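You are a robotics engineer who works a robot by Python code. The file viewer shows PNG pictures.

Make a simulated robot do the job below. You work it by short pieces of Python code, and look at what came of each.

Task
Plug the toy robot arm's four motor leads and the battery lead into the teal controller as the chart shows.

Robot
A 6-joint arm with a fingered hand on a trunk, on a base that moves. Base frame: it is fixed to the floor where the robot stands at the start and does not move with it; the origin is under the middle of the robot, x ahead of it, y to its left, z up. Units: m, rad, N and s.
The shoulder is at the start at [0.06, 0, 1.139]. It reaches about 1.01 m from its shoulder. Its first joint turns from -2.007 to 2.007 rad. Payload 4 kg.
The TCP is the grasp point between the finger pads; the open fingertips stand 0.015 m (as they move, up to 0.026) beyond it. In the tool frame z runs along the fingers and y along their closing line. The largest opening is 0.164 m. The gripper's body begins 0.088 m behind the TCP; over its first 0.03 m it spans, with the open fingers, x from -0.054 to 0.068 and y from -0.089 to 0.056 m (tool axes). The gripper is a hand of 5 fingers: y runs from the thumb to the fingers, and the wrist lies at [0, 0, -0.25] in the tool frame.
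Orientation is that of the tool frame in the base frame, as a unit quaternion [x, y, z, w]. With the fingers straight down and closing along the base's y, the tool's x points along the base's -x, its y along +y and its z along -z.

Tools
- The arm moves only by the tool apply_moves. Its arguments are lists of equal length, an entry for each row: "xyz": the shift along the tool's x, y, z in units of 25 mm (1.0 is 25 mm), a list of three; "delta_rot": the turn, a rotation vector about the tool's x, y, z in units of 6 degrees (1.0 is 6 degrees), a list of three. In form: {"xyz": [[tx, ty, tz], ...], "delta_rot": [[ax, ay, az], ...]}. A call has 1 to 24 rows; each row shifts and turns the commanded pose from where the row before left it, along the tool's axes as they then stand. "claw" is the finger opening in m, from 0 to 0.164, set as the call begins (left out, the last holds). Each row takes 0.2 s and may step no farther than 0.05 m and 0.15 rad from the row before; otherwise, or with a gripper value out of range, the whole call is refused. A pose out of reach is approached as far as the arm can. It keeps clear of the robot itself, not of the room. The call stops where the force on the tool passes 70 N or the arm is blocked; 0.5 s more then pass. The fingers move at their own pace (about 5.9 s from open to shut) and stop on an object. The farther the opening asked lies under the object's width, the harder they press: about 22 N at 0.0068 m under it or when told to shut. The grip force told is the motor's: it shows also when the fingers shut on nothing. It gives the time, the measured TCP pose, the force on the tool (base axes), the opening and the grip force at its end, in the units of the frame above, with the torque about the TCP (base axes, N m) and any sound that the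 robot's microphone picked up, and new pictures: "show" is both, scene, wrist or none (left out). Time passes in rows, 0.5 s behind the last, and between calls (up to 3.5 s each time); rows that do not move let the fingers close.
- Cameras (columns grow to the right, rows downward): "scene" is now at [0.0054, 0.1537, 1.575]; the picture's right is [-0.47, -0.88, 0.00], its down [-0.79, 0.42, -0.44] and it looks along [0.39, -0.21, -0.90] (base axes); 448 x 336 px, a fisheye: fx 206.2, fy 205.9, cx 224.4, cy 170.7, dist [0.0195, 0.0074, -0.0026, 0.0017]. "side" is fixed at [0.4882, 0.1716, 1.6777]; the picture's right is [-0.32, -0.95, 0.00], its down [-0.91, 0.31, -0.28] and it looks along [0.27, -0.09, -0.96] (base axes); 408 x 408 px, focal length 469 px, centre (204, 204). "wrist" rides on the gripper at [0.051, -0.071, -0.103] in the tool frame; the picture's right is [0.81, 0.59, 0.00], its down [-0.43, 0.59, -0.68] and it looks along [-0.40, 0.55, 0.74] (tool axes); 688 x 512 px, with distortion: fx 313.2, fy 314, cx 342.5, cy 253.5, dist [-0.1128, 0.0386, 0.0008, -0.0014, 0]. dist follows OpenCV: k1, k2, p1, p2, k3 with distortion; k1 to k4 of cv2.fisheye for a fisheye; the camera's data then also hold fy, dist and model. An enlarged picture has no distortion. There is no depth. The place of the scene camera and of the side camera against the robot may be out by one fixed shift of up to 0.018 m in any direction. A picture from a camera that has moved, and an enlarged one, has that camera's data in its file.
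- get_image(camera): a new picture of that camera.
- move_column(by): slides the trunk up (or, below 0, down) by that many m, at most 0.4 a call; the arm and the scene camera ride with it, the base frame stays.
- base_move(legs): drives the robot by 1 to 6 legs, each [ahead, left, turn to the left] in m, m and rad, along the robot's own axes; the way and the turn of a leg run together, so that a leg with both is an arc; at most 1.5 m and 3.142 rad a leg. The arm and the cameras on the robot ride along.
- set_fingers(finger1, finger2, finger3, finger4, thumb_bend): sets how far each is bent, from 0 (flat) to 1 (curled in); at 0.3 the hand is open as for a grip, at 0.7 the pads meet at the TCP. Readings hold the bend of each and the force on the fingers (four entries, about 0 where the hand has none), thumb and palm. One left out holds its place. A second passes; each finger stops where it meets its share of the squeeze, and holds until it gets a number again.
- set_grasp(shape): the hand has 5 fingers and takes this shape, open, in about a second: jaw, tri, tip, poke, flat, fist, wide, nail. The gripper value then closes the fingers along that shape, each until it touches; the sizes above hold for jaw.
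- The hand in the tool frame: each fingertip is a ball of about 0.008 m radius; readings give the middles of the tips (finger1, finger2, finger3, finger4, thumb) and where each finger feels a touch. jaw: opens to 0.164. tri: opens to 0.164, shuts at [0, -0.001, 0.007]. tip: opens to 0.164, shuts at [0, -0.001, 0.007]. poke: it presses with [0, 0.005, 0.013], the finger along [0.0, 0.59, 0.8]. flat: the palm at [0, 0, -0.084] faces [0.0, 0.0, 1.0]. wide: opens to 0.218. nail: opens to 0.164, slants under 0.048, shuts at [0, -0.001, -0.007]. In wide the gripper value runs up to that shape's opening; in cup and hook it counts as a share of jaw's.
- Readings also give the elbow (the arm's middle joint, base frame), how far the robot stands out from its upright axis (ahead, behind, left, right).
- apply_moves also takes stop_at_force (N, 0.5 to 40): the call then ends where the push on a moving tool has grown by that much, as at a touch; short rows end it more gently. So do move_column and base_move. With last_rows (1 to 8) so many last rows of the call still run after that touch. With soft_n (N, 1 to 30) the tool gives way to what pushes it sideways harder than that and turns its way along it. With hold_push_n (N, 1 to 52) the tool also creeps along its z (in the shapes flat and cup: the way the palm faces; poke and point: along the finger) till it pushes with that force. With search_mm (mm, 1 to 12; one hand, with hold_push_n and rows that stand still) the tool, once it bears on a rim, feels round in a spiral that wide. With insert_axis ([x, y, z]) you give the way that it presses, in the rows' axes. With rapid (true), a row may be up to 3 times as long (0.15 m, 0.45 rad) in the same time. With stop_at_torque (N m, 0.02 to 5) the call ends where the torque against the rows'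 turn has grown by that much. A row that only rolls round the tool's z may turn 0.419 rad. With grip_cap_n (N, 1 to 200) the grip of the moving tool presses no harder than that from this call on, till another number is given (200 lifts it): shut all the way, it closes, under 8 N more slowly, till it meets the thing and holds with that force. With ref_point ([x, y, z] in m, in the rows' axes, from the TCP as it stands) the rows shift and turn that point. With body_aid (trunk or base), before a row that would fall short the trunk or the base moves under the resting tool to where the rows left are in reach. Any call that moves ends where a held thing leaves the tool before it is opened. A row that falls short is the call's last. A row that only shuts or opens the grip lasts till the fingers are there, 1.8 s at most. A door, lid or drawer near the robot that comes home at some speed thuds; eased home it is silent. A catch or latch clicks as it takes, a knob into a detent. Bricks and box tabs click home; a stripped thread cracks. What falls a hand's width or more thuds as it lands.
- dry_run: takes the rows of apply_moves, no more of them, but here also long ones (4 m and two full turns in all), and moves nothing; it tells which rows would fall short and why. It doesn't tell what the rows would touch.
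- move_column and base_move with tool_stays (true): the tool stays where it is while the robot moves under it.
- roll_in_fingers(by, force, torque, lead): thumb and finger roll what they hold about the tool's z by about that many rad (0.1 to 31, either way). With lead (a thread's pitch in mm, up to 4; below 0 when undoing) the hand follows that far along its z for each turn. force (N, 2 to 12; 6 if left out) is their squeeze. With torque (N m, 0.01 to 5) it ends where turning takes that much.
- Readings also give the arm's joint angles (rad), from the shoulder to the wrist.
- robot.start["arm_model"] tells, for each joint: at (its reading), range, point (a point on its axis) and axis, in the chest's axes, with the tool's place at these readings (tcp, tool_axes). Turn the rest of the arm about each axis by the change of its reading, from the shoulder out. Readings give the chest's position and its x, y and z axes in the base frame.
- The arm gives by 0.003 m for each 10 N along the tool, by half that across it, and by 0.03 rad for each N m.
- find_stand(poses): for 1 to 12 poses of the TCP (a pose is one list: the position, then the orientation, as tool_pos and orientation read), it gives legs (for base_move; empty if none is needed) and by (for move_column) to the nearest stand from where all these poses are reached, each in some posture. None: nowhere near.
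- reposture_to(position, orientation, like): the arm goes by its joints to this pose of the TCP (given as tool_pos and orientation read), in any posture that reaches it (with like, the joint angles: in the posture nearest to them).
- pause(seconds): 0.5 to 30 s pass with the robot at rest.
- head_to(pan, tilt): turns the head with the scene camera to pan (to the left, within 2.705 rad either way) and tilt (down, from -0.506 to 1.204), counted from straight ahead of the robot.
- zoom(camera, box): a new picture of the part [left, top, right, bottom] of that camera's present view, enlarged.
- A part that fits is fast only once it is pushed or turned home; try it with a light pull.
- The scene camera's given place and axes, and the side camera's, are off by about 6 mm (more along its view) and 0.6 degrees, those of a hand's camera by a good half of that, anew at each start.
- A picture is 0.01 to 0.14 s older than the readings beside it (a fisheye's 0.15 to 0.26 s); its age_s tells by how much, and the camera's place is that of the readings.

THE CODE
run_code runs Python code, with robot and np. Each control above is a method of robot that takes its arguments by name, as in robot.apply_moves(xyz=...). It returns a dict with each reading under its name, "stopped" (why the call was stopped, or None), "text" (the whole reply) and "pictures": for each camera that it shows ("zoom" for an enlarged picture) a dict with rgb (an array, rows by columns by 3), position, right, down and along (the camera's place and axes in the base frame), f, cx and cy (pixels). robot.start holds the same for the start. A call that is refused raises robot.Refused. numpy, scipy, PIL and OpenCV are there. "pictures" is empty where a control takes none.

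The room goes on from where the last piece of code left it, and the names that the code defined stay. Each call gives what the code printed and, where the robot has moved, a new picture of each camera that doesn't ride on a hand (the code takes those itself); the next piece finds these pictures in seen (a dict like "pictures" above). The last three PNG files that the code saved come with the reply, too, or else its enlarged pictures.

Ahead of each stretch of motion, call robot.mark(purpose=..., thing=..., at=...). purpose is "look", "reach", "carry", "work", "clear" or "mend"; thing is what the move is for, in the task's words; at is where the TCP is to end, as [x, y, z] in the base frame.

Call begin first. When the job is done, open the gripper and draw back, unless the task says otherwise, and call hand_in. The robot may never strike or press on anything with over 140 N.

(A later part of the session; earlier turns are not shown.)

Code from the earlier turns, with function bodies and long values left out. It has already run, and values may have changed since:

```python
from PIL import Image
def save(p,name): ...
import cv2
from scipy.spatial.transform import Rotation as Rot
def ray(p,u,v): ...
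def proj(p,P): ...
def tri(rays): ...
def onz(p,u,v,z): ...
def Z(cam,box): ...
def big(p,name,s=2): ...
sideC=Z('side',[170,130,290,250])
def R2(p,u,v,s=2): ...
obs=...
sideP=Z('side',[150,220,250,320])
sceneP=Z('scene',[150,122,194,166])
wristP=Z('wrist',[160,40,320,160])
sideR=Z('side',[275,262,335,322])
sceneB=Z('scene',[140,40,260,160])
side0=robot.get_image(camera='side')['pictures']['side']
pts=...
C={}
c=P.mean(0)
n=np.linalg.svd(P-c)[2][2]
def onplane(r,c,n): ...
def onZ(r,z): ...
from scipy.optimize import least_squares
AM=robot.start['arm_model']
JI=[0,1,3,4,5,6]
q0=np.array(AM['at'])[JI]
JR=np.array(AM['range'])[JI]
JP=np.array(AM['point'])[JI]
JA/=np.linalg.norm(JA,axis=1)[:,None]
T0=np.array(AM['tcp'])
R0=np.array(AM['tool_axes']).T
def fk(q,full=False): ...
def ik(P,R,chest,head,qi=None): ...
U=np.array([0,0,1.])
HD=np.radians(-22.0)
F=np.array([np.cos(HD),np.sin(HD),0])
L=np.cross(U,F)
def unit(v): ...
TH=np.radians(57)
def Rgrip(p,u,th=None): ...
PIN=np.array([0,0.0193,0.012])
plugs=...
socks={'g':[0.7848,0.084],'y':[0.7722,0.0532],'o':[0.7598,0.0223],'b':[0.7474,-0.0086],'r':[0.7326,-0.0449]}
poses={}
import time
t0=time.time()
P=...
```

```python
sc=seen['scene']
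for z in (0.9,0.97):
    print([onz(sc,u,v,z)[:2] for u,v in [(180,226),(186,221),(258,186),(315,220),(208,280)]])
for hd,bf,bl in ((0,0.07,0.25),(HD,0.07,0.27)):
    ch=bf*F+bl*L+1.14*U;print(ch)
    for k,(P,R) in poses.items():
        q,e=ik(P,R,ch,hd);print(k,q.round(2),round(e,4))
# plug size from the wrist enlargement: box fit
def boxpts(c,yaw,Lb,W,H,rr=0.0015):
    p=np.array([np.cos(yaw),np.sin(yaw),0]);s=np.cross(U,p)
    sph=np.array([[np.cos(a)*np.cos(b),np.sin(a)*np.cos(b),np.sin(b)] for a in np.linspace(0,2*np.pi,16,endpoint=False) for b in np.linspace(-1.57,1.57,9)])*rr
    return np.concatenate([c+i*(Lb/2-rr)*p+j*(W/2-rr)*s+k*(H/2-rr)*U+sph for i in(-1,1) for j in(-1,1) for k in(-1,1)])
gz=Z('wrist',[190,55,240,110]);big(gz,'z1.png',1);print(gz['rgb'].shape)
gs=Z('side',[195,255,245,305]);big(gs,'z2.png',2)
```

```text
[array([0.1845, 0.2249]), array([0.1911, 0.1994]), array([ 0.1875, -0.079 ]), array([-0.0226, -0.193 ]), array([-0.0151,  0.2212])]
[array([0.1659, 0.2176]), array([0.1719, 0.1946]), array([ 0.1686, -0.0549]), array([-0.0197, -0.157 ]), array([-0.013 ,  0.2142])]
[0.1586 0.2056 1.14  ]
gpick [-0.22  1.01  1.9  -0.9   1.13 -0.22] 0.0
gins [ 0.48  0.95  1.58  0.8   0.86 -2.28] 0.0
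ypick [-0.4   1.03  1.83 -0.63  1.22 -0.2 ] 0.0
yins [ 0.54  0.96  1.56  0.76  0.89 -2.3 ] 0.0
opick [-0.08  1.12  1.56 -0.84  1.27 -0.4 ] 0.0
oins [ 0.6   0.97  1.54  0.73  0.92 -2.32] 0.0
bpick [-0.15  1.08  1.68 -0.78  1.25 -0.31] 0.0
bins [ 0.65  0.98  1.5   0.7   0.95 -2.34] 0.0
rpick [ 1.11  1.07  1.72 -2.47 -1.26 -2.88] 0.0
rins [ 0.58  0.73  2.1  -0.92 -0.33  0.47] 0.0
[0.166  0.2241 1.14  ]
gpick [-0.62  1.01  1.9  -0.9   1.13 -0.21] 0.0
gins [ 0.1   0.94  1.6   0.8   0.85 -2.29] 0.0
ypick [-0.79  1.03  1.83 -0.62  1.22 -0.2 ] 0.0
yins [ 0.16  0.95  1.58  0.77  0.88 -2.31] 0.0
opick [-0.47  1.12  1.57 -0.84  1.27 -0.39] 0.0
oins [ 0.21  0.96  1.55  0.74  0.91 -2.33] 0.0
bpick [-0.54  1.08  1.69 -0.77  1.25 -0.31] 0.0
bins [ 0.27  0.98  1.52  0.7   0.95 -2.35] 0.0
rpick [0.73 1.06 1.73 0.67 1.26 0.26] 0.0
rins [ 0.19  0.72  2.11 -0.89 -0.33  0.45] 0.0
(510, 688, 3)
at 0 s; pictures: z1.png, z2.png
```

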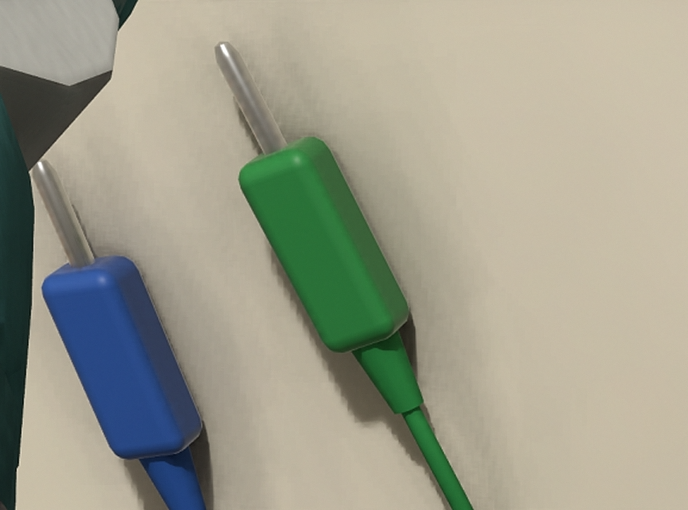

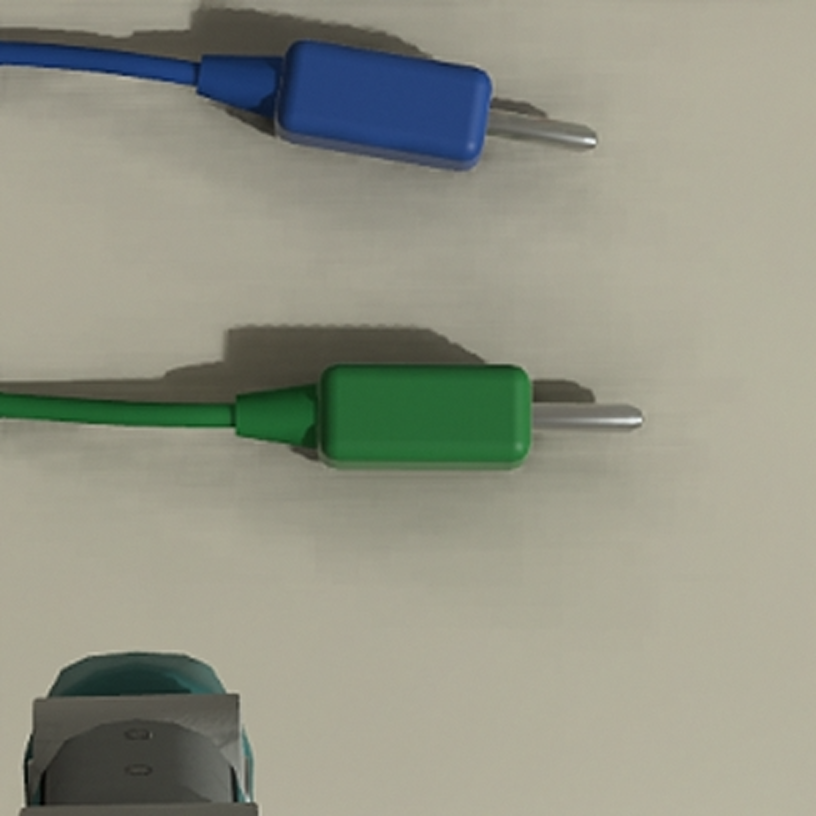

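```python
print('sofa',onz(sc,82,262,0.6),onz(sc,82,262,0.0),'legs',onz(sc,155,202,0.0),onz(sc,237,194,0.0))
w0=robot.get_image(camera='wrist')['pictures']['wrist']
at=(0.07+0.46)*F+(0.27+0.184)*L+1.046*U
robot.mark(purpose='reach',thing='green shoulder motor lead',at=[float(v) for v in at])
r=robot.base_move(legs=[[0.121,0.253,-0.384]])
print(r['text'])
w1=robot.get_image(camera='wrist')['pictures']['wrist'];big(w1,'z1.png',2)
```

```text
sofa [0.3033 0.8405 0.6   ] [0.4866 1.2631 0.    ] legs [0.6984 0.4309 0.    ] [ 0.4518 -0.201   0.    ]
clock: 2.4
tool_pos: [0.6645, 0.221, 1.0454]
orientation: [0.196, 0.981, -0.001, -0.001]
force: [0.6, -0.7, 0.4]
wrist_torque: [-0.02, 0.0, 0.02]
gripper_width: 0.1639
gripper_force: 0.1
shape: jaw
bend: [0.3, 0.3, 0.3, 0.3, 0.3]
finger forces: [0.0, 0.0, 0.0, 0.1, 0.0, 0.0]
fingertips: [[0.0843, -0.0283, 0.0058], [0.053, 0.073, 0.007], [-0.0531, 0.0729, 0.0072], [-0.0846, -0.0277, 0.0066], [0.0, -0.0896, 0.0066]]
joint angles: [-0.431, 0.119, 0.0, 2.03, 0.0, 0.995, -1.14]
elbow: [0.3028, 0.2065, 1.4839]
trunk travel left (down, up): [-0.667, 0.323]
robot x, y, heading: [0.1675, 0.2273, -0.397]
stands out: [0.557, 0.321, 0.316, 0.308]
chest position: [0.1694, 0.2278, 1.1379]
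chest axes: [[0.9235, -0.3835, -0.001], [0.3835, 0.9235, -0.0016], [0.0015, 0.0011, 1.0]]
head pan, tilt: [-0.487, 1.115]
at 2 s; pictures: scene, side, z1.png
```

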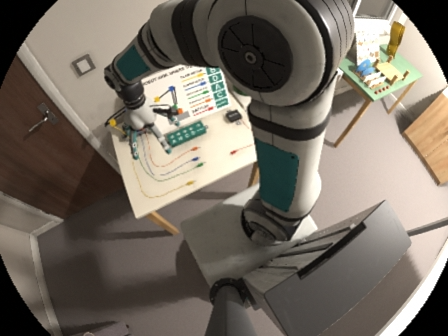

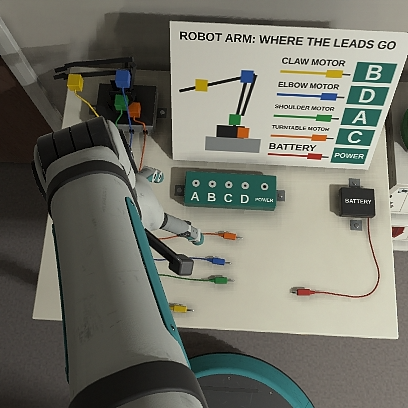

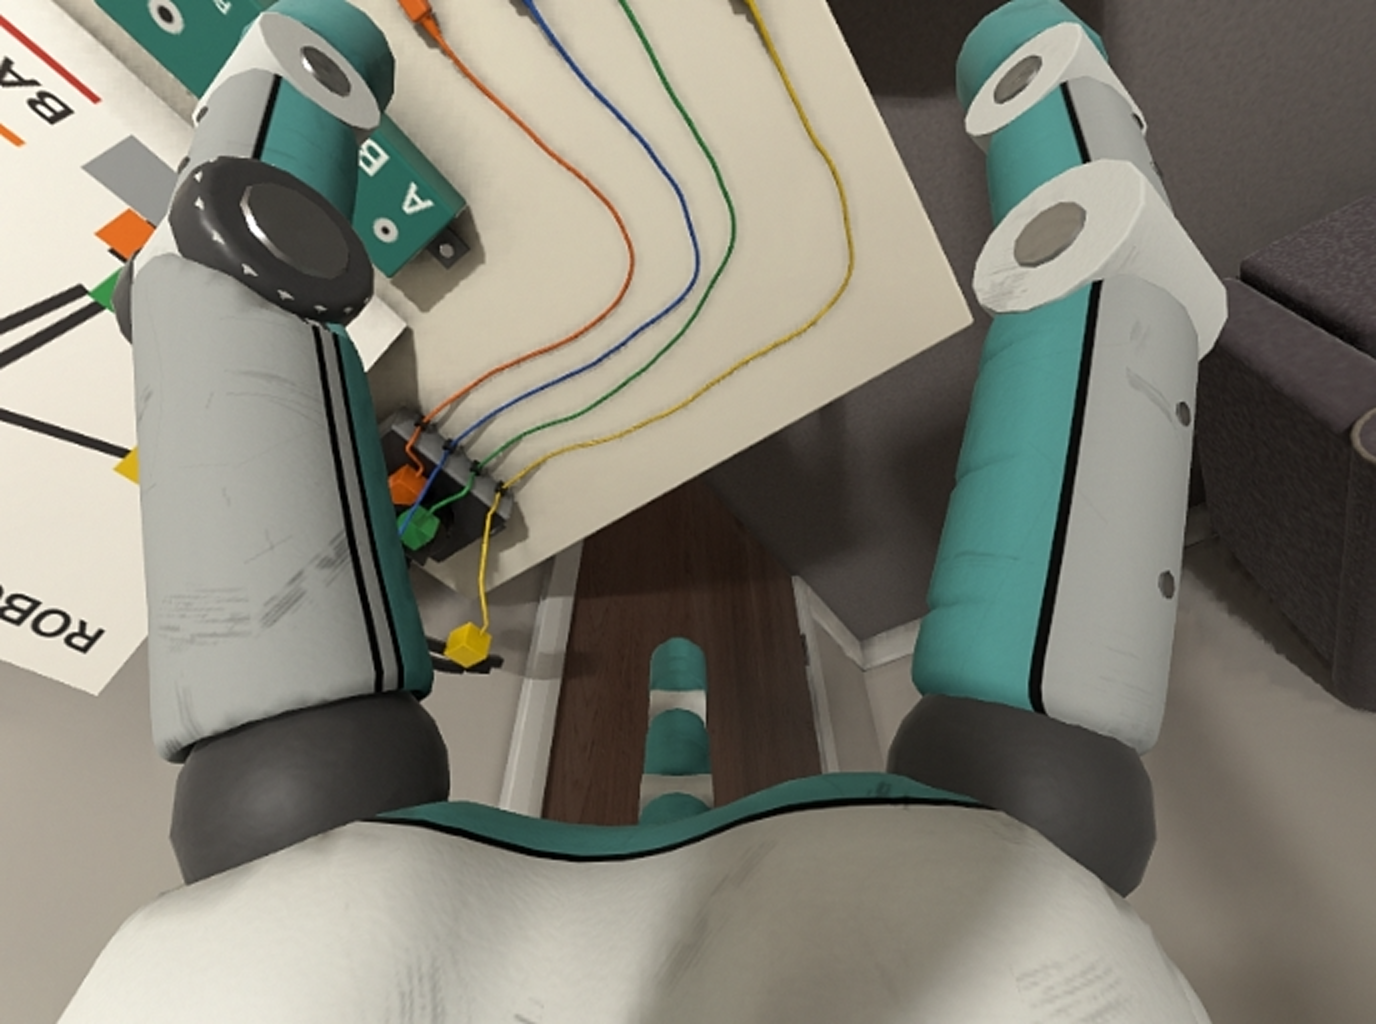

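```python
w1a=Z('wrist',[150,60,270,150]); w1b=Z('wrist',[50,0,130,60]); sc1=Z('scene',[160,115,215,170])
last=r
def cur(r=None):
    r=r or last
    return np.array(r['tool_pos'],float),Rot.from_quat(r['orientation']).as_matrix()
def rows_from(P0,R0_,seq):
    xyz=[];dr=[];P,R=P0,R0_
    for Pn,Rn in seq:
        xyz.append([float(v) for v in R.T@(Pn-P)/0.025]);dr.append([float(v) for v in Rot.from_matrix(R.T@Rn).as_rotvec()/np.radians(6)]);P,R=Pn,Rn
    return dict(xyz=xyz,delta_rot=dr)
def ease(s): return 0.5-0.5*np.cos(np.pi*np.clip(s,0,1))
def slerp(Ra,Rb,s): return Ra@Rot.from_rotvec(Rot.from_matrix(Ra.T@Rb).as_rotvec()*s).as_matrix()
def bez(pts,s):
    pts=[np.array(p,float) for p in pts]
    while len(pts)>1: pts=[(1-s)*a+s*b for a,b in zip(pts[:-1],pts[1:])]
    return pts[0]
def path(P1,R1,n,via=(),rs=(0,1),start=None):
    P0,Ra=start or cur();seq=[]
    for i in range(1,n+1):
        s=ease(i/n);sr=ease((i/n-rs[0])/(rs[1]-rs[0]))
        seq.append((bez([P0,*via,P1],s),slerp(Ra,R1,sr)))
    return seq
KEYS=['stopped','clock','tool_pos','orientation','force','wrist_torque','gripper_width','gripper_force','bend','finger forces','fingertips','joint angles']
def show(r):
    skip=('elbow','trunk travel','robot x','stands out','chest','head pan','shape')
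    print('\n'.join(l for l in r['text'].split('\n') if not l.startswith(skip)))
def go(seq,quiet=False,**kw):
    global last
    last=robot.apply_moves(**rows_from(*cur(),seq),**kw)
    P,R=cur()
    if not quiet: show(last)
    print('err mm',((P-seq[-1][0])*1000).round(1),'deg',np.degrees(Rot.from_matrix(R@seq[-1][1].T).as_rotvec()).round(2))
    return last
def mark(purpose,thing,at): robot.mark(purpose=purpose,thing=thing,at=[float(v) for v in at])
P,R=poses['gpick']
seq=path(P+0.07*U,R,20)
print(robot.dry_run(**rows_from(*cur(),seq))['text'])
mark('reach','green shoulder motor lead',P)
go(seq,claw=0.046,show='wrist')
w2=robot.get_image(camera='wrist')['pictures']['wrist'];big(w2,'z1.png',2);big(w1a,'z2.png',1);big(sc1,'z3.png',2)
```

```text
every row is in reach
fingertips at the last pose, as now bent (base frame): [[0.499, 0.113, 0.866], [0.548, 0.155, 0.781], [0.648, 0.12, 0.781], [0.66, 0.057, 0.866], [0.569, 0.053, 0.918]]
clock: 7.4
tool_pos: [0.5885, 0.106, 0.8447]
orientation: [0.146, 0.868, -0.468, -0.08]
force: [0.0, 0.2, -0.8]
wrist_torque: [0.0, -0.01, -0.03]
gripper_width: 0.0454
gripper_force: 0.0
bend: [0.59, 0.59, 0.59, 0.59, 0.58]
finger forces: [0.0, 0.0, 0.0, 0.0, 0.0, 0.0]
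fingertips: [[0.0289, -0.0095, 0.0066], [0.018, 0.025, 0.0069], [-0.018, 0.0242, 0.0073], [-0.0289, -0.0106, 0.0069], [-0.0001, -0.0307, 0.0063]]
joint angles: [-0.618, 0.801, 0.0, 2.026, -0.874, 1.175, -0.29]
joints allow a turn about the tool's z of: [3.142, -2.618]
err mm [ 0.5 -0.7 -1. ] deg [0.34 0.02 0.15]
at 7 s; pictures: scene, side, z1.png, z2.png, z3.png
```

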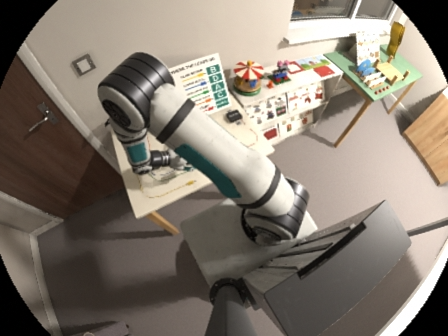

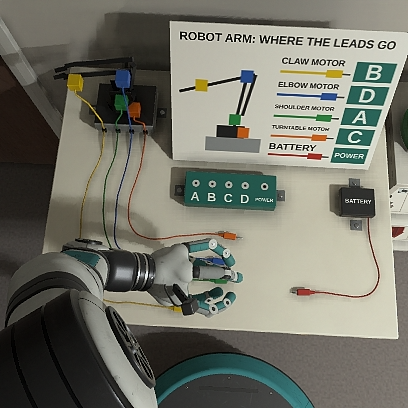

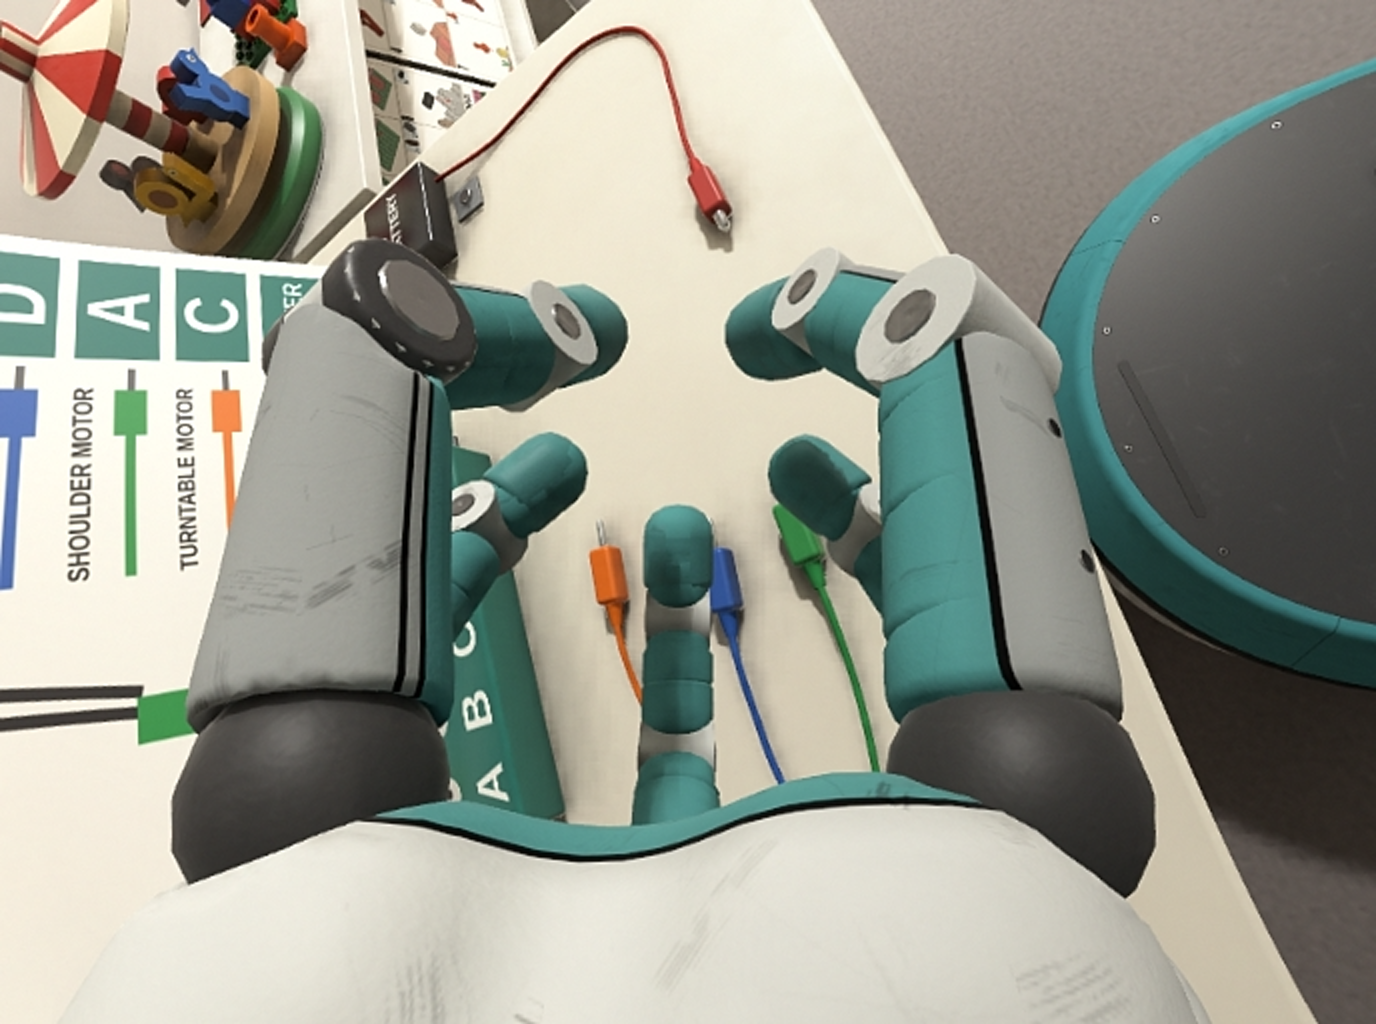

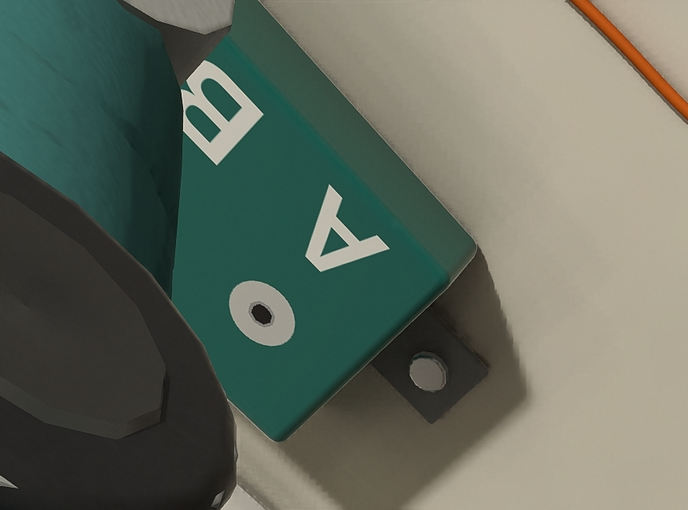

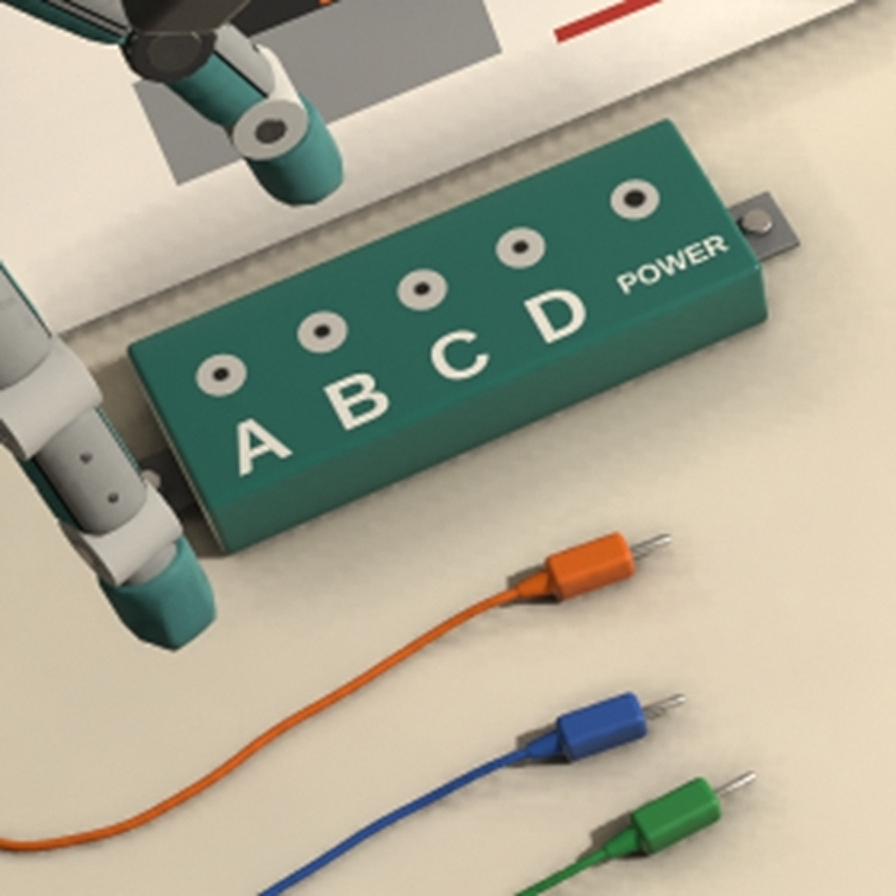

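```python
def toolR_from_cam(p):
    Cw=np.stack([p['right'],p['down'],p['along']],1);return Cw@CT.T
P,R=cur()
CT=R.T@np.stack([w2['right'],w2['down'],w2['along']],1);u_,s_,v_=np.linalg.svd(CT);CT=u_@v_
CP=R.T@(w2['position']-P);print(CT,CP)
def intool(p):
    q=dict(p);q.update(position=CP,right=CT[:,0],down=CT[:,1],along=CT[:,2]);return q
wt=intool(w2)
def fingerplane(ang,u,v,off,pic=wt,s=2):
    a=np.radians(ang);e=np.array([np.cos(a),np.sin(a),0]);n=np.cross([0,0,1.],e)
    if n@CP<0:n=-n
    X=onplane(R2(pic,u,v,s),n*off,n);return round(X@e,4),round(X[2],4)
print('thumb PIP',fingerplane(-90,410,300,0.012),'DIP',fingerplane(-90,565,322,0.009))
print('f1 PIP',fingerplane(-18,912,315,0.0105),'DIP',fingerplane(-18,803,287,0.009))
print(proj(wt,last['fingertips'])*2)
a=Z('side',[140,222,250,332]);big(a,'z1.png',2)
w2a=Z('wrist',[220,130,460,330]);big(w2a,'z2.png',2)
b=Z('scene',[140,130,210,200]);big(b,'z3.png',2)
print(proj(a,P+np.array(last['fingertips'])@R.T)*2)
print(proj(w2a,P+np.array(last['fingertips'])@R.T)*2)
```

```text
[[ 0.8088 -0.4327 -0.3983]
 [ 0.5881  0.5958  0.547 ]
 [ 0.0006 -0.6767  0.7363]] [ 0.0523 -0.0716 -0.1028]
thumb PIP (np.float64(0.0666), np.float64(-0.0396)) DIP (np.float64(0.0458), np.float64(-0.0073))
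f1 PIP (np.float64(0.0614), np.float64(-0.0328)) DIP (np.float64(0.0479), np.float64(0.003))
[[773.3787 371.7837]
 [808.1367 499.2742]
 [683.1245 557.5462]
 [558.2081 495.316 ]
 [592.9118 372.0129]]
[[645.0642 499.1662]
 [562.675  466.6824]
 [565.4454 319.8982]
 [646.4947 255.8005]
 [696.3328 365.4192]]
[[ 920.3216  295.108 ]
 [1006.1149  612.9659]
 [ 694.7271  757.2154]
 [ 383.9476  603.1353]
 [ 469.5622  295.8901]]
at 7 s; pictures: z1.png, z2.png, z3.png
```

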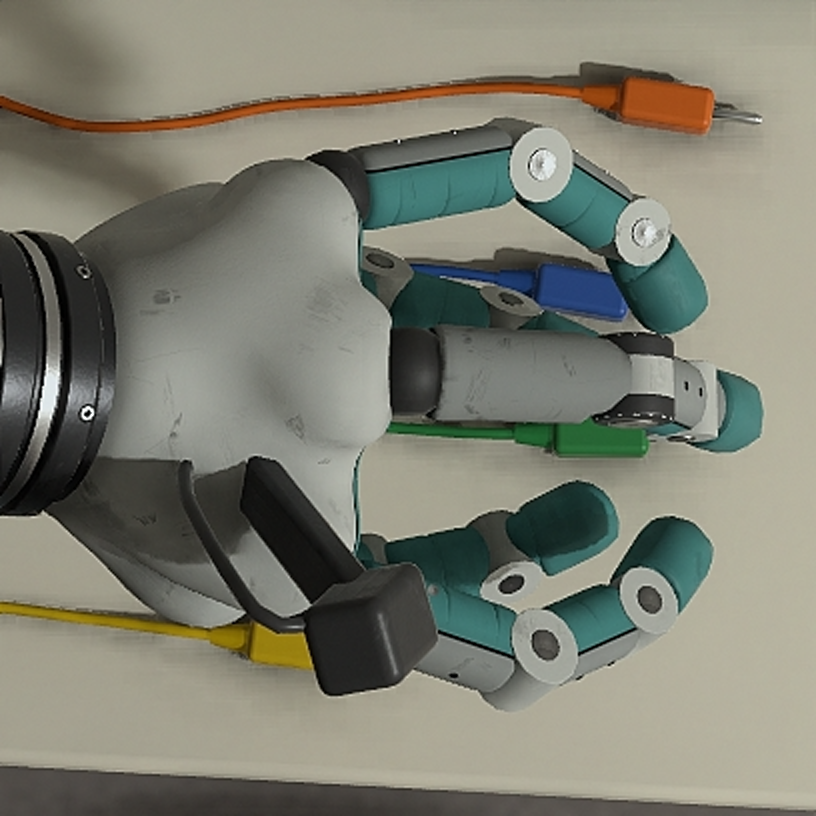

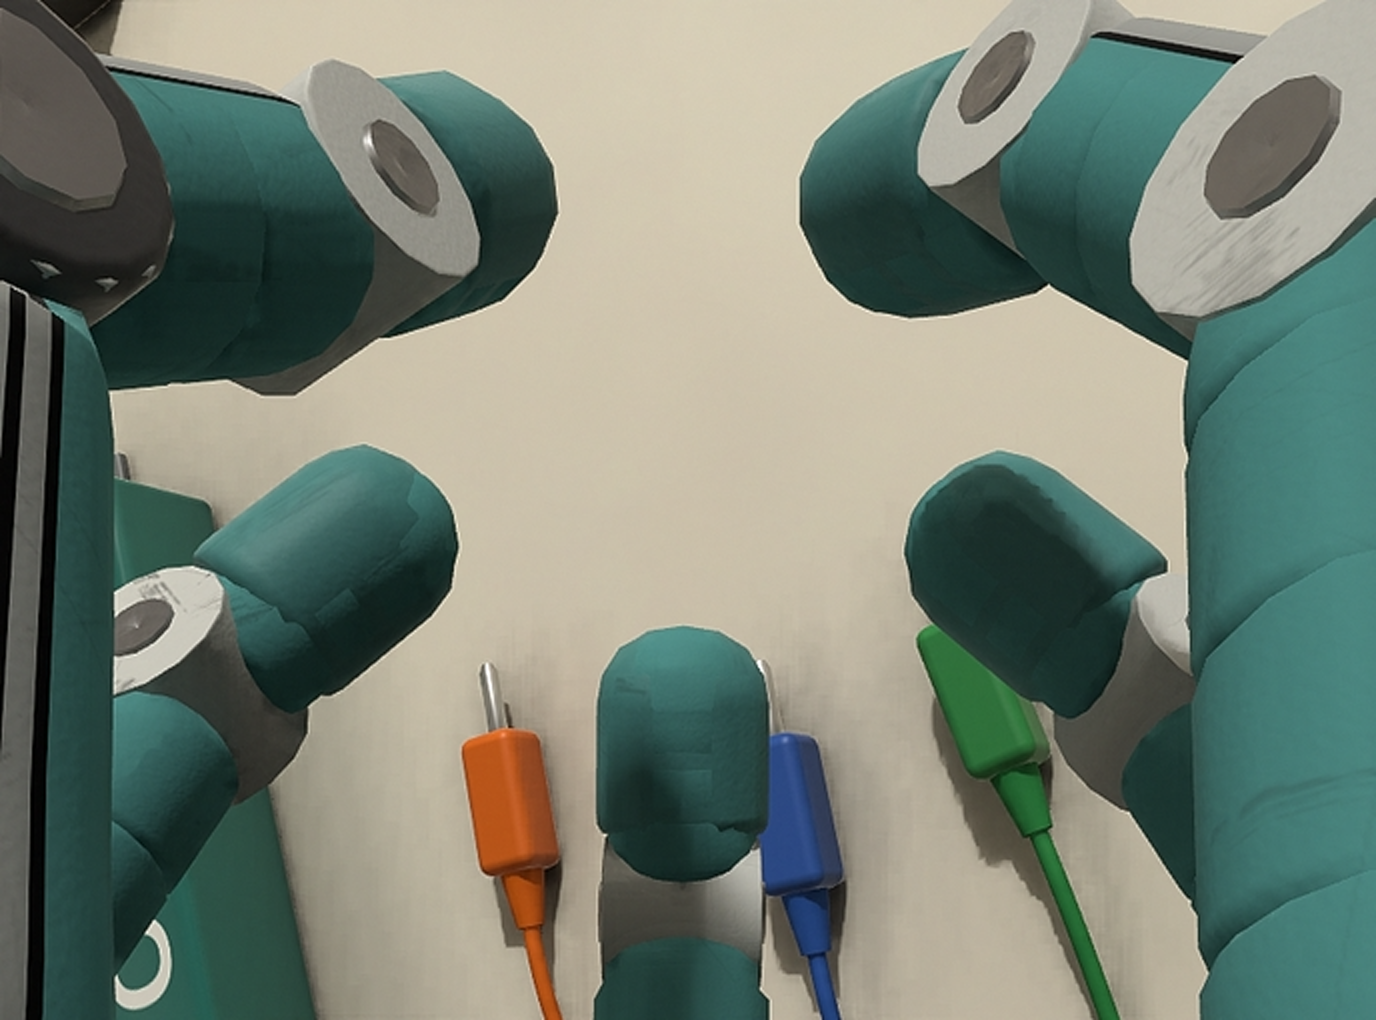

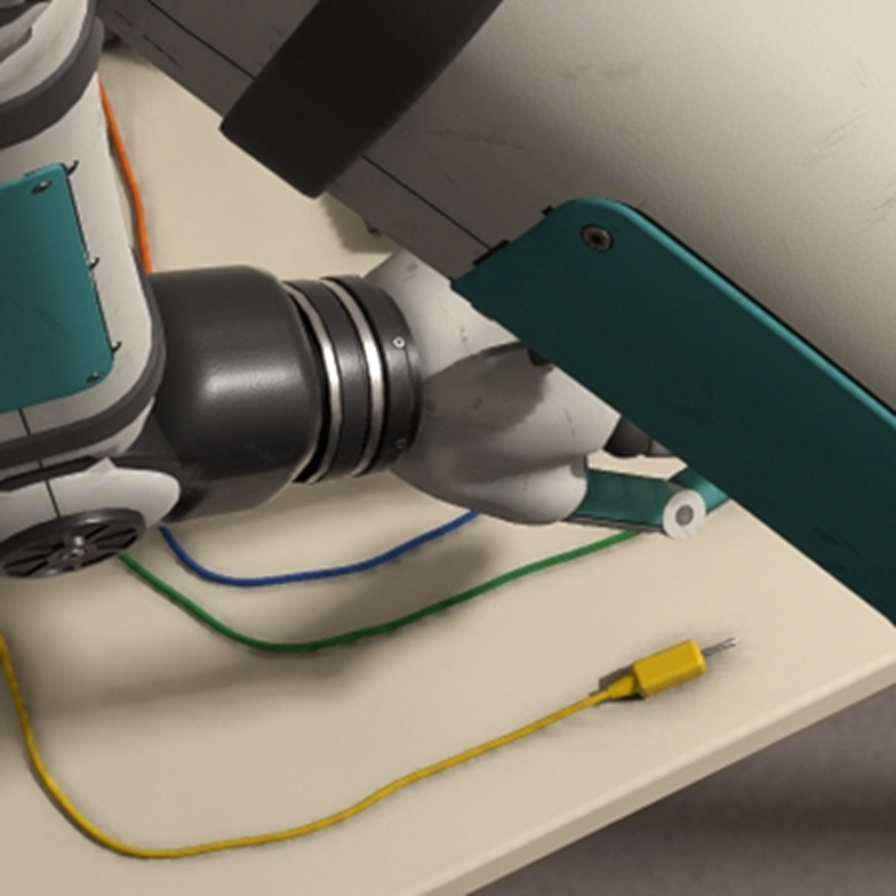

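```python
hov1=last
last=robot.set_fingers(finger4=0.85,thumb_bend=1.0)
show(last)
a=Z('side',[140,222,250,332]);big(a,'z1.png',2)
w=robot.get_image(camera='wrist')['pictures']['wrist'];big(w,'z2.png',2)
```

```text
clock: 8.7
tool_pos: [0.587, 0.1047, 0.8459]
orientation: [0.146, 0.868, -0.468, -0.08]
force: [0.2, 0.2, 0.2]
mean force: [0.0, 0.02, 0.29]
wrist_torque: [0.02, 0.01, -0.03]
gripper_width: 0.0442
gripper_force: 0.1
bend: [0.59, 0.59, 0.59, 0.79, 0.99]
finger forces: [0.1, 0.0, 0.0, 0.0, 0.0, 0.0]
fingertips: [[0.0289, -0.0095, 0.0066], [0.018, 0.025, 0.0069], [-0.018, 0.0242, 0.0073], [0.005, 0.0016, -0.01], [0.0, 0.025, -0.0315]]
joint angles: [-0.618, 0.801, 0.0, 2.028, -0.876, 1.175, -0.29]
at 9 s; pictures: scene, side, z1.png, z2.png
```

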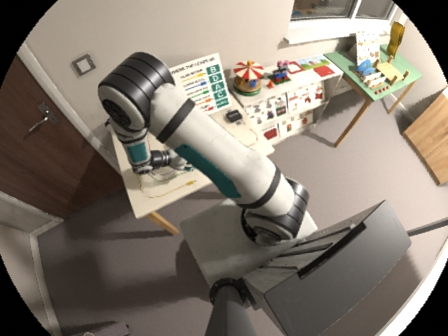

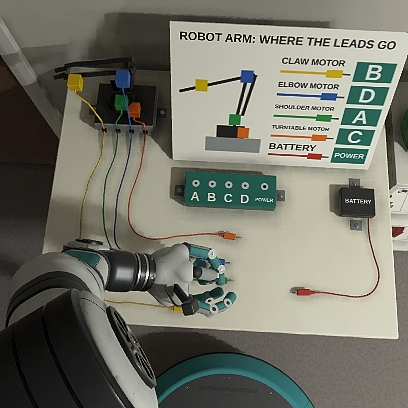

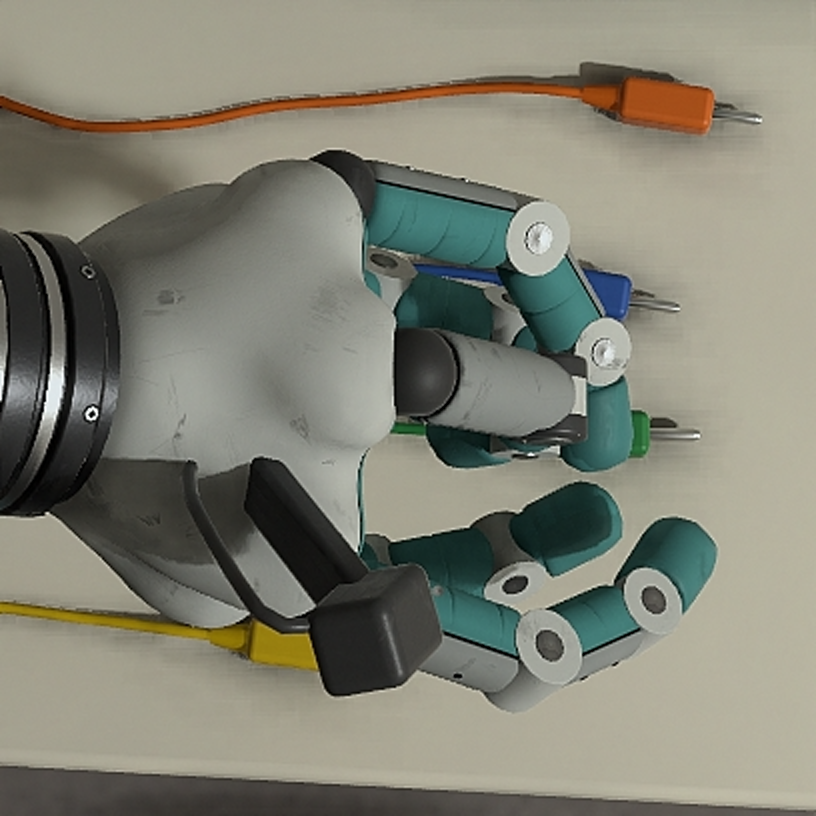

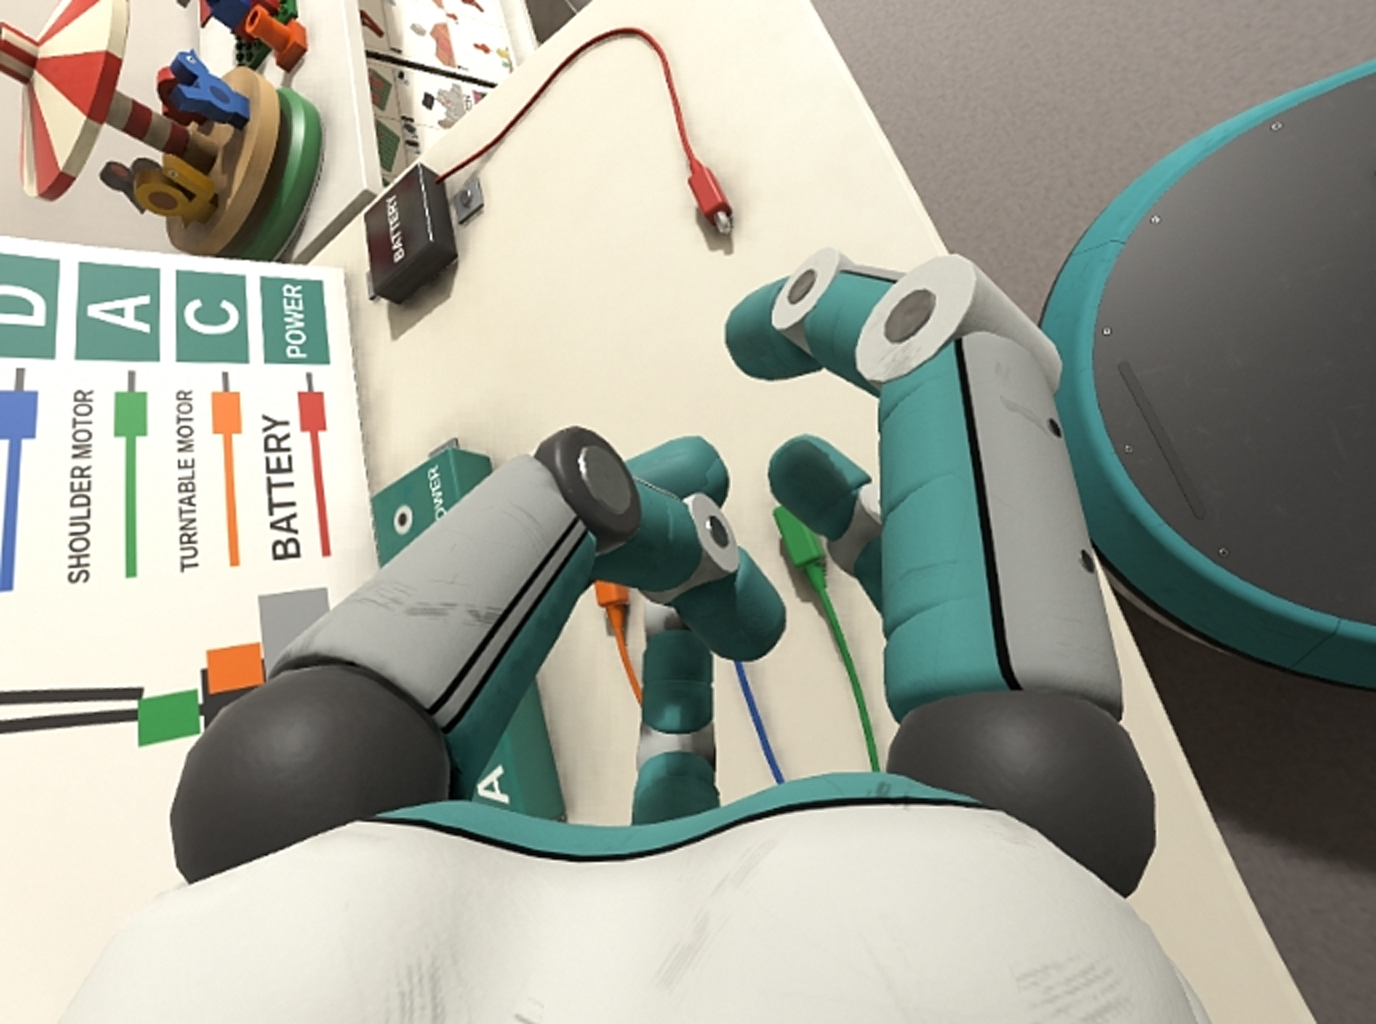

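```python
w3=w
w3a=Z('wrist',[170,215,270,290]); w3b=Z('wrist',[320,65,400,125]); w3c=Z('wrist',[365,240,445,310])
last=robot.set_fingers(finger1=0.645,finger3=0.645,finger2=1.0,finger4=1.0)
show(last)
a=Z('side',[140,222,250,332]);big(a,'z1.png',2)
w=robot.get_image(camera='wrist')['pictures']['wrist'];big(w,'z2.png',2)
Image.fromarray(np.vstack([np.hstack([w3a['rgb'],w3b['rgb']]),np.hstack([w3c['rgb'],w1b['rgb']])])).save('z3.png')
```

```text
clock: 10.0
tool_pos: [0.587, 0.1047, 0.8459]
orientation: [0.146, 0.868, -0.468, -0.08]
force: [0.1, 0.2, 0.3]
mean force: [0.09, 0.08, 0.11]
wrist_torque: [0.01, 0.02, 0.0]
gripper_width: 0.05
gripper_force: 0.1
bend: [0.64, 0.78, 0.64, 0.89, 1.0]
finger forces: [0.0, 0.0, 0.0, 0.0, 0.1, 0.1]
fingertips: [[0.0197, -0.0065, 0.0072], [0.0, -0.0014, -0.0078], [-0.0126, 0.016, 0.0079], [0.0157, 0.006, -0.0251], [0.0001, 0.0288, -0.0438]]
joint angles: [-0.616, 0.799, 0.0, 2.028, -0.876, 1.175, -0.29]
at 10 s; pictures: scene, side, z1.png, z2.png, z3.png
```

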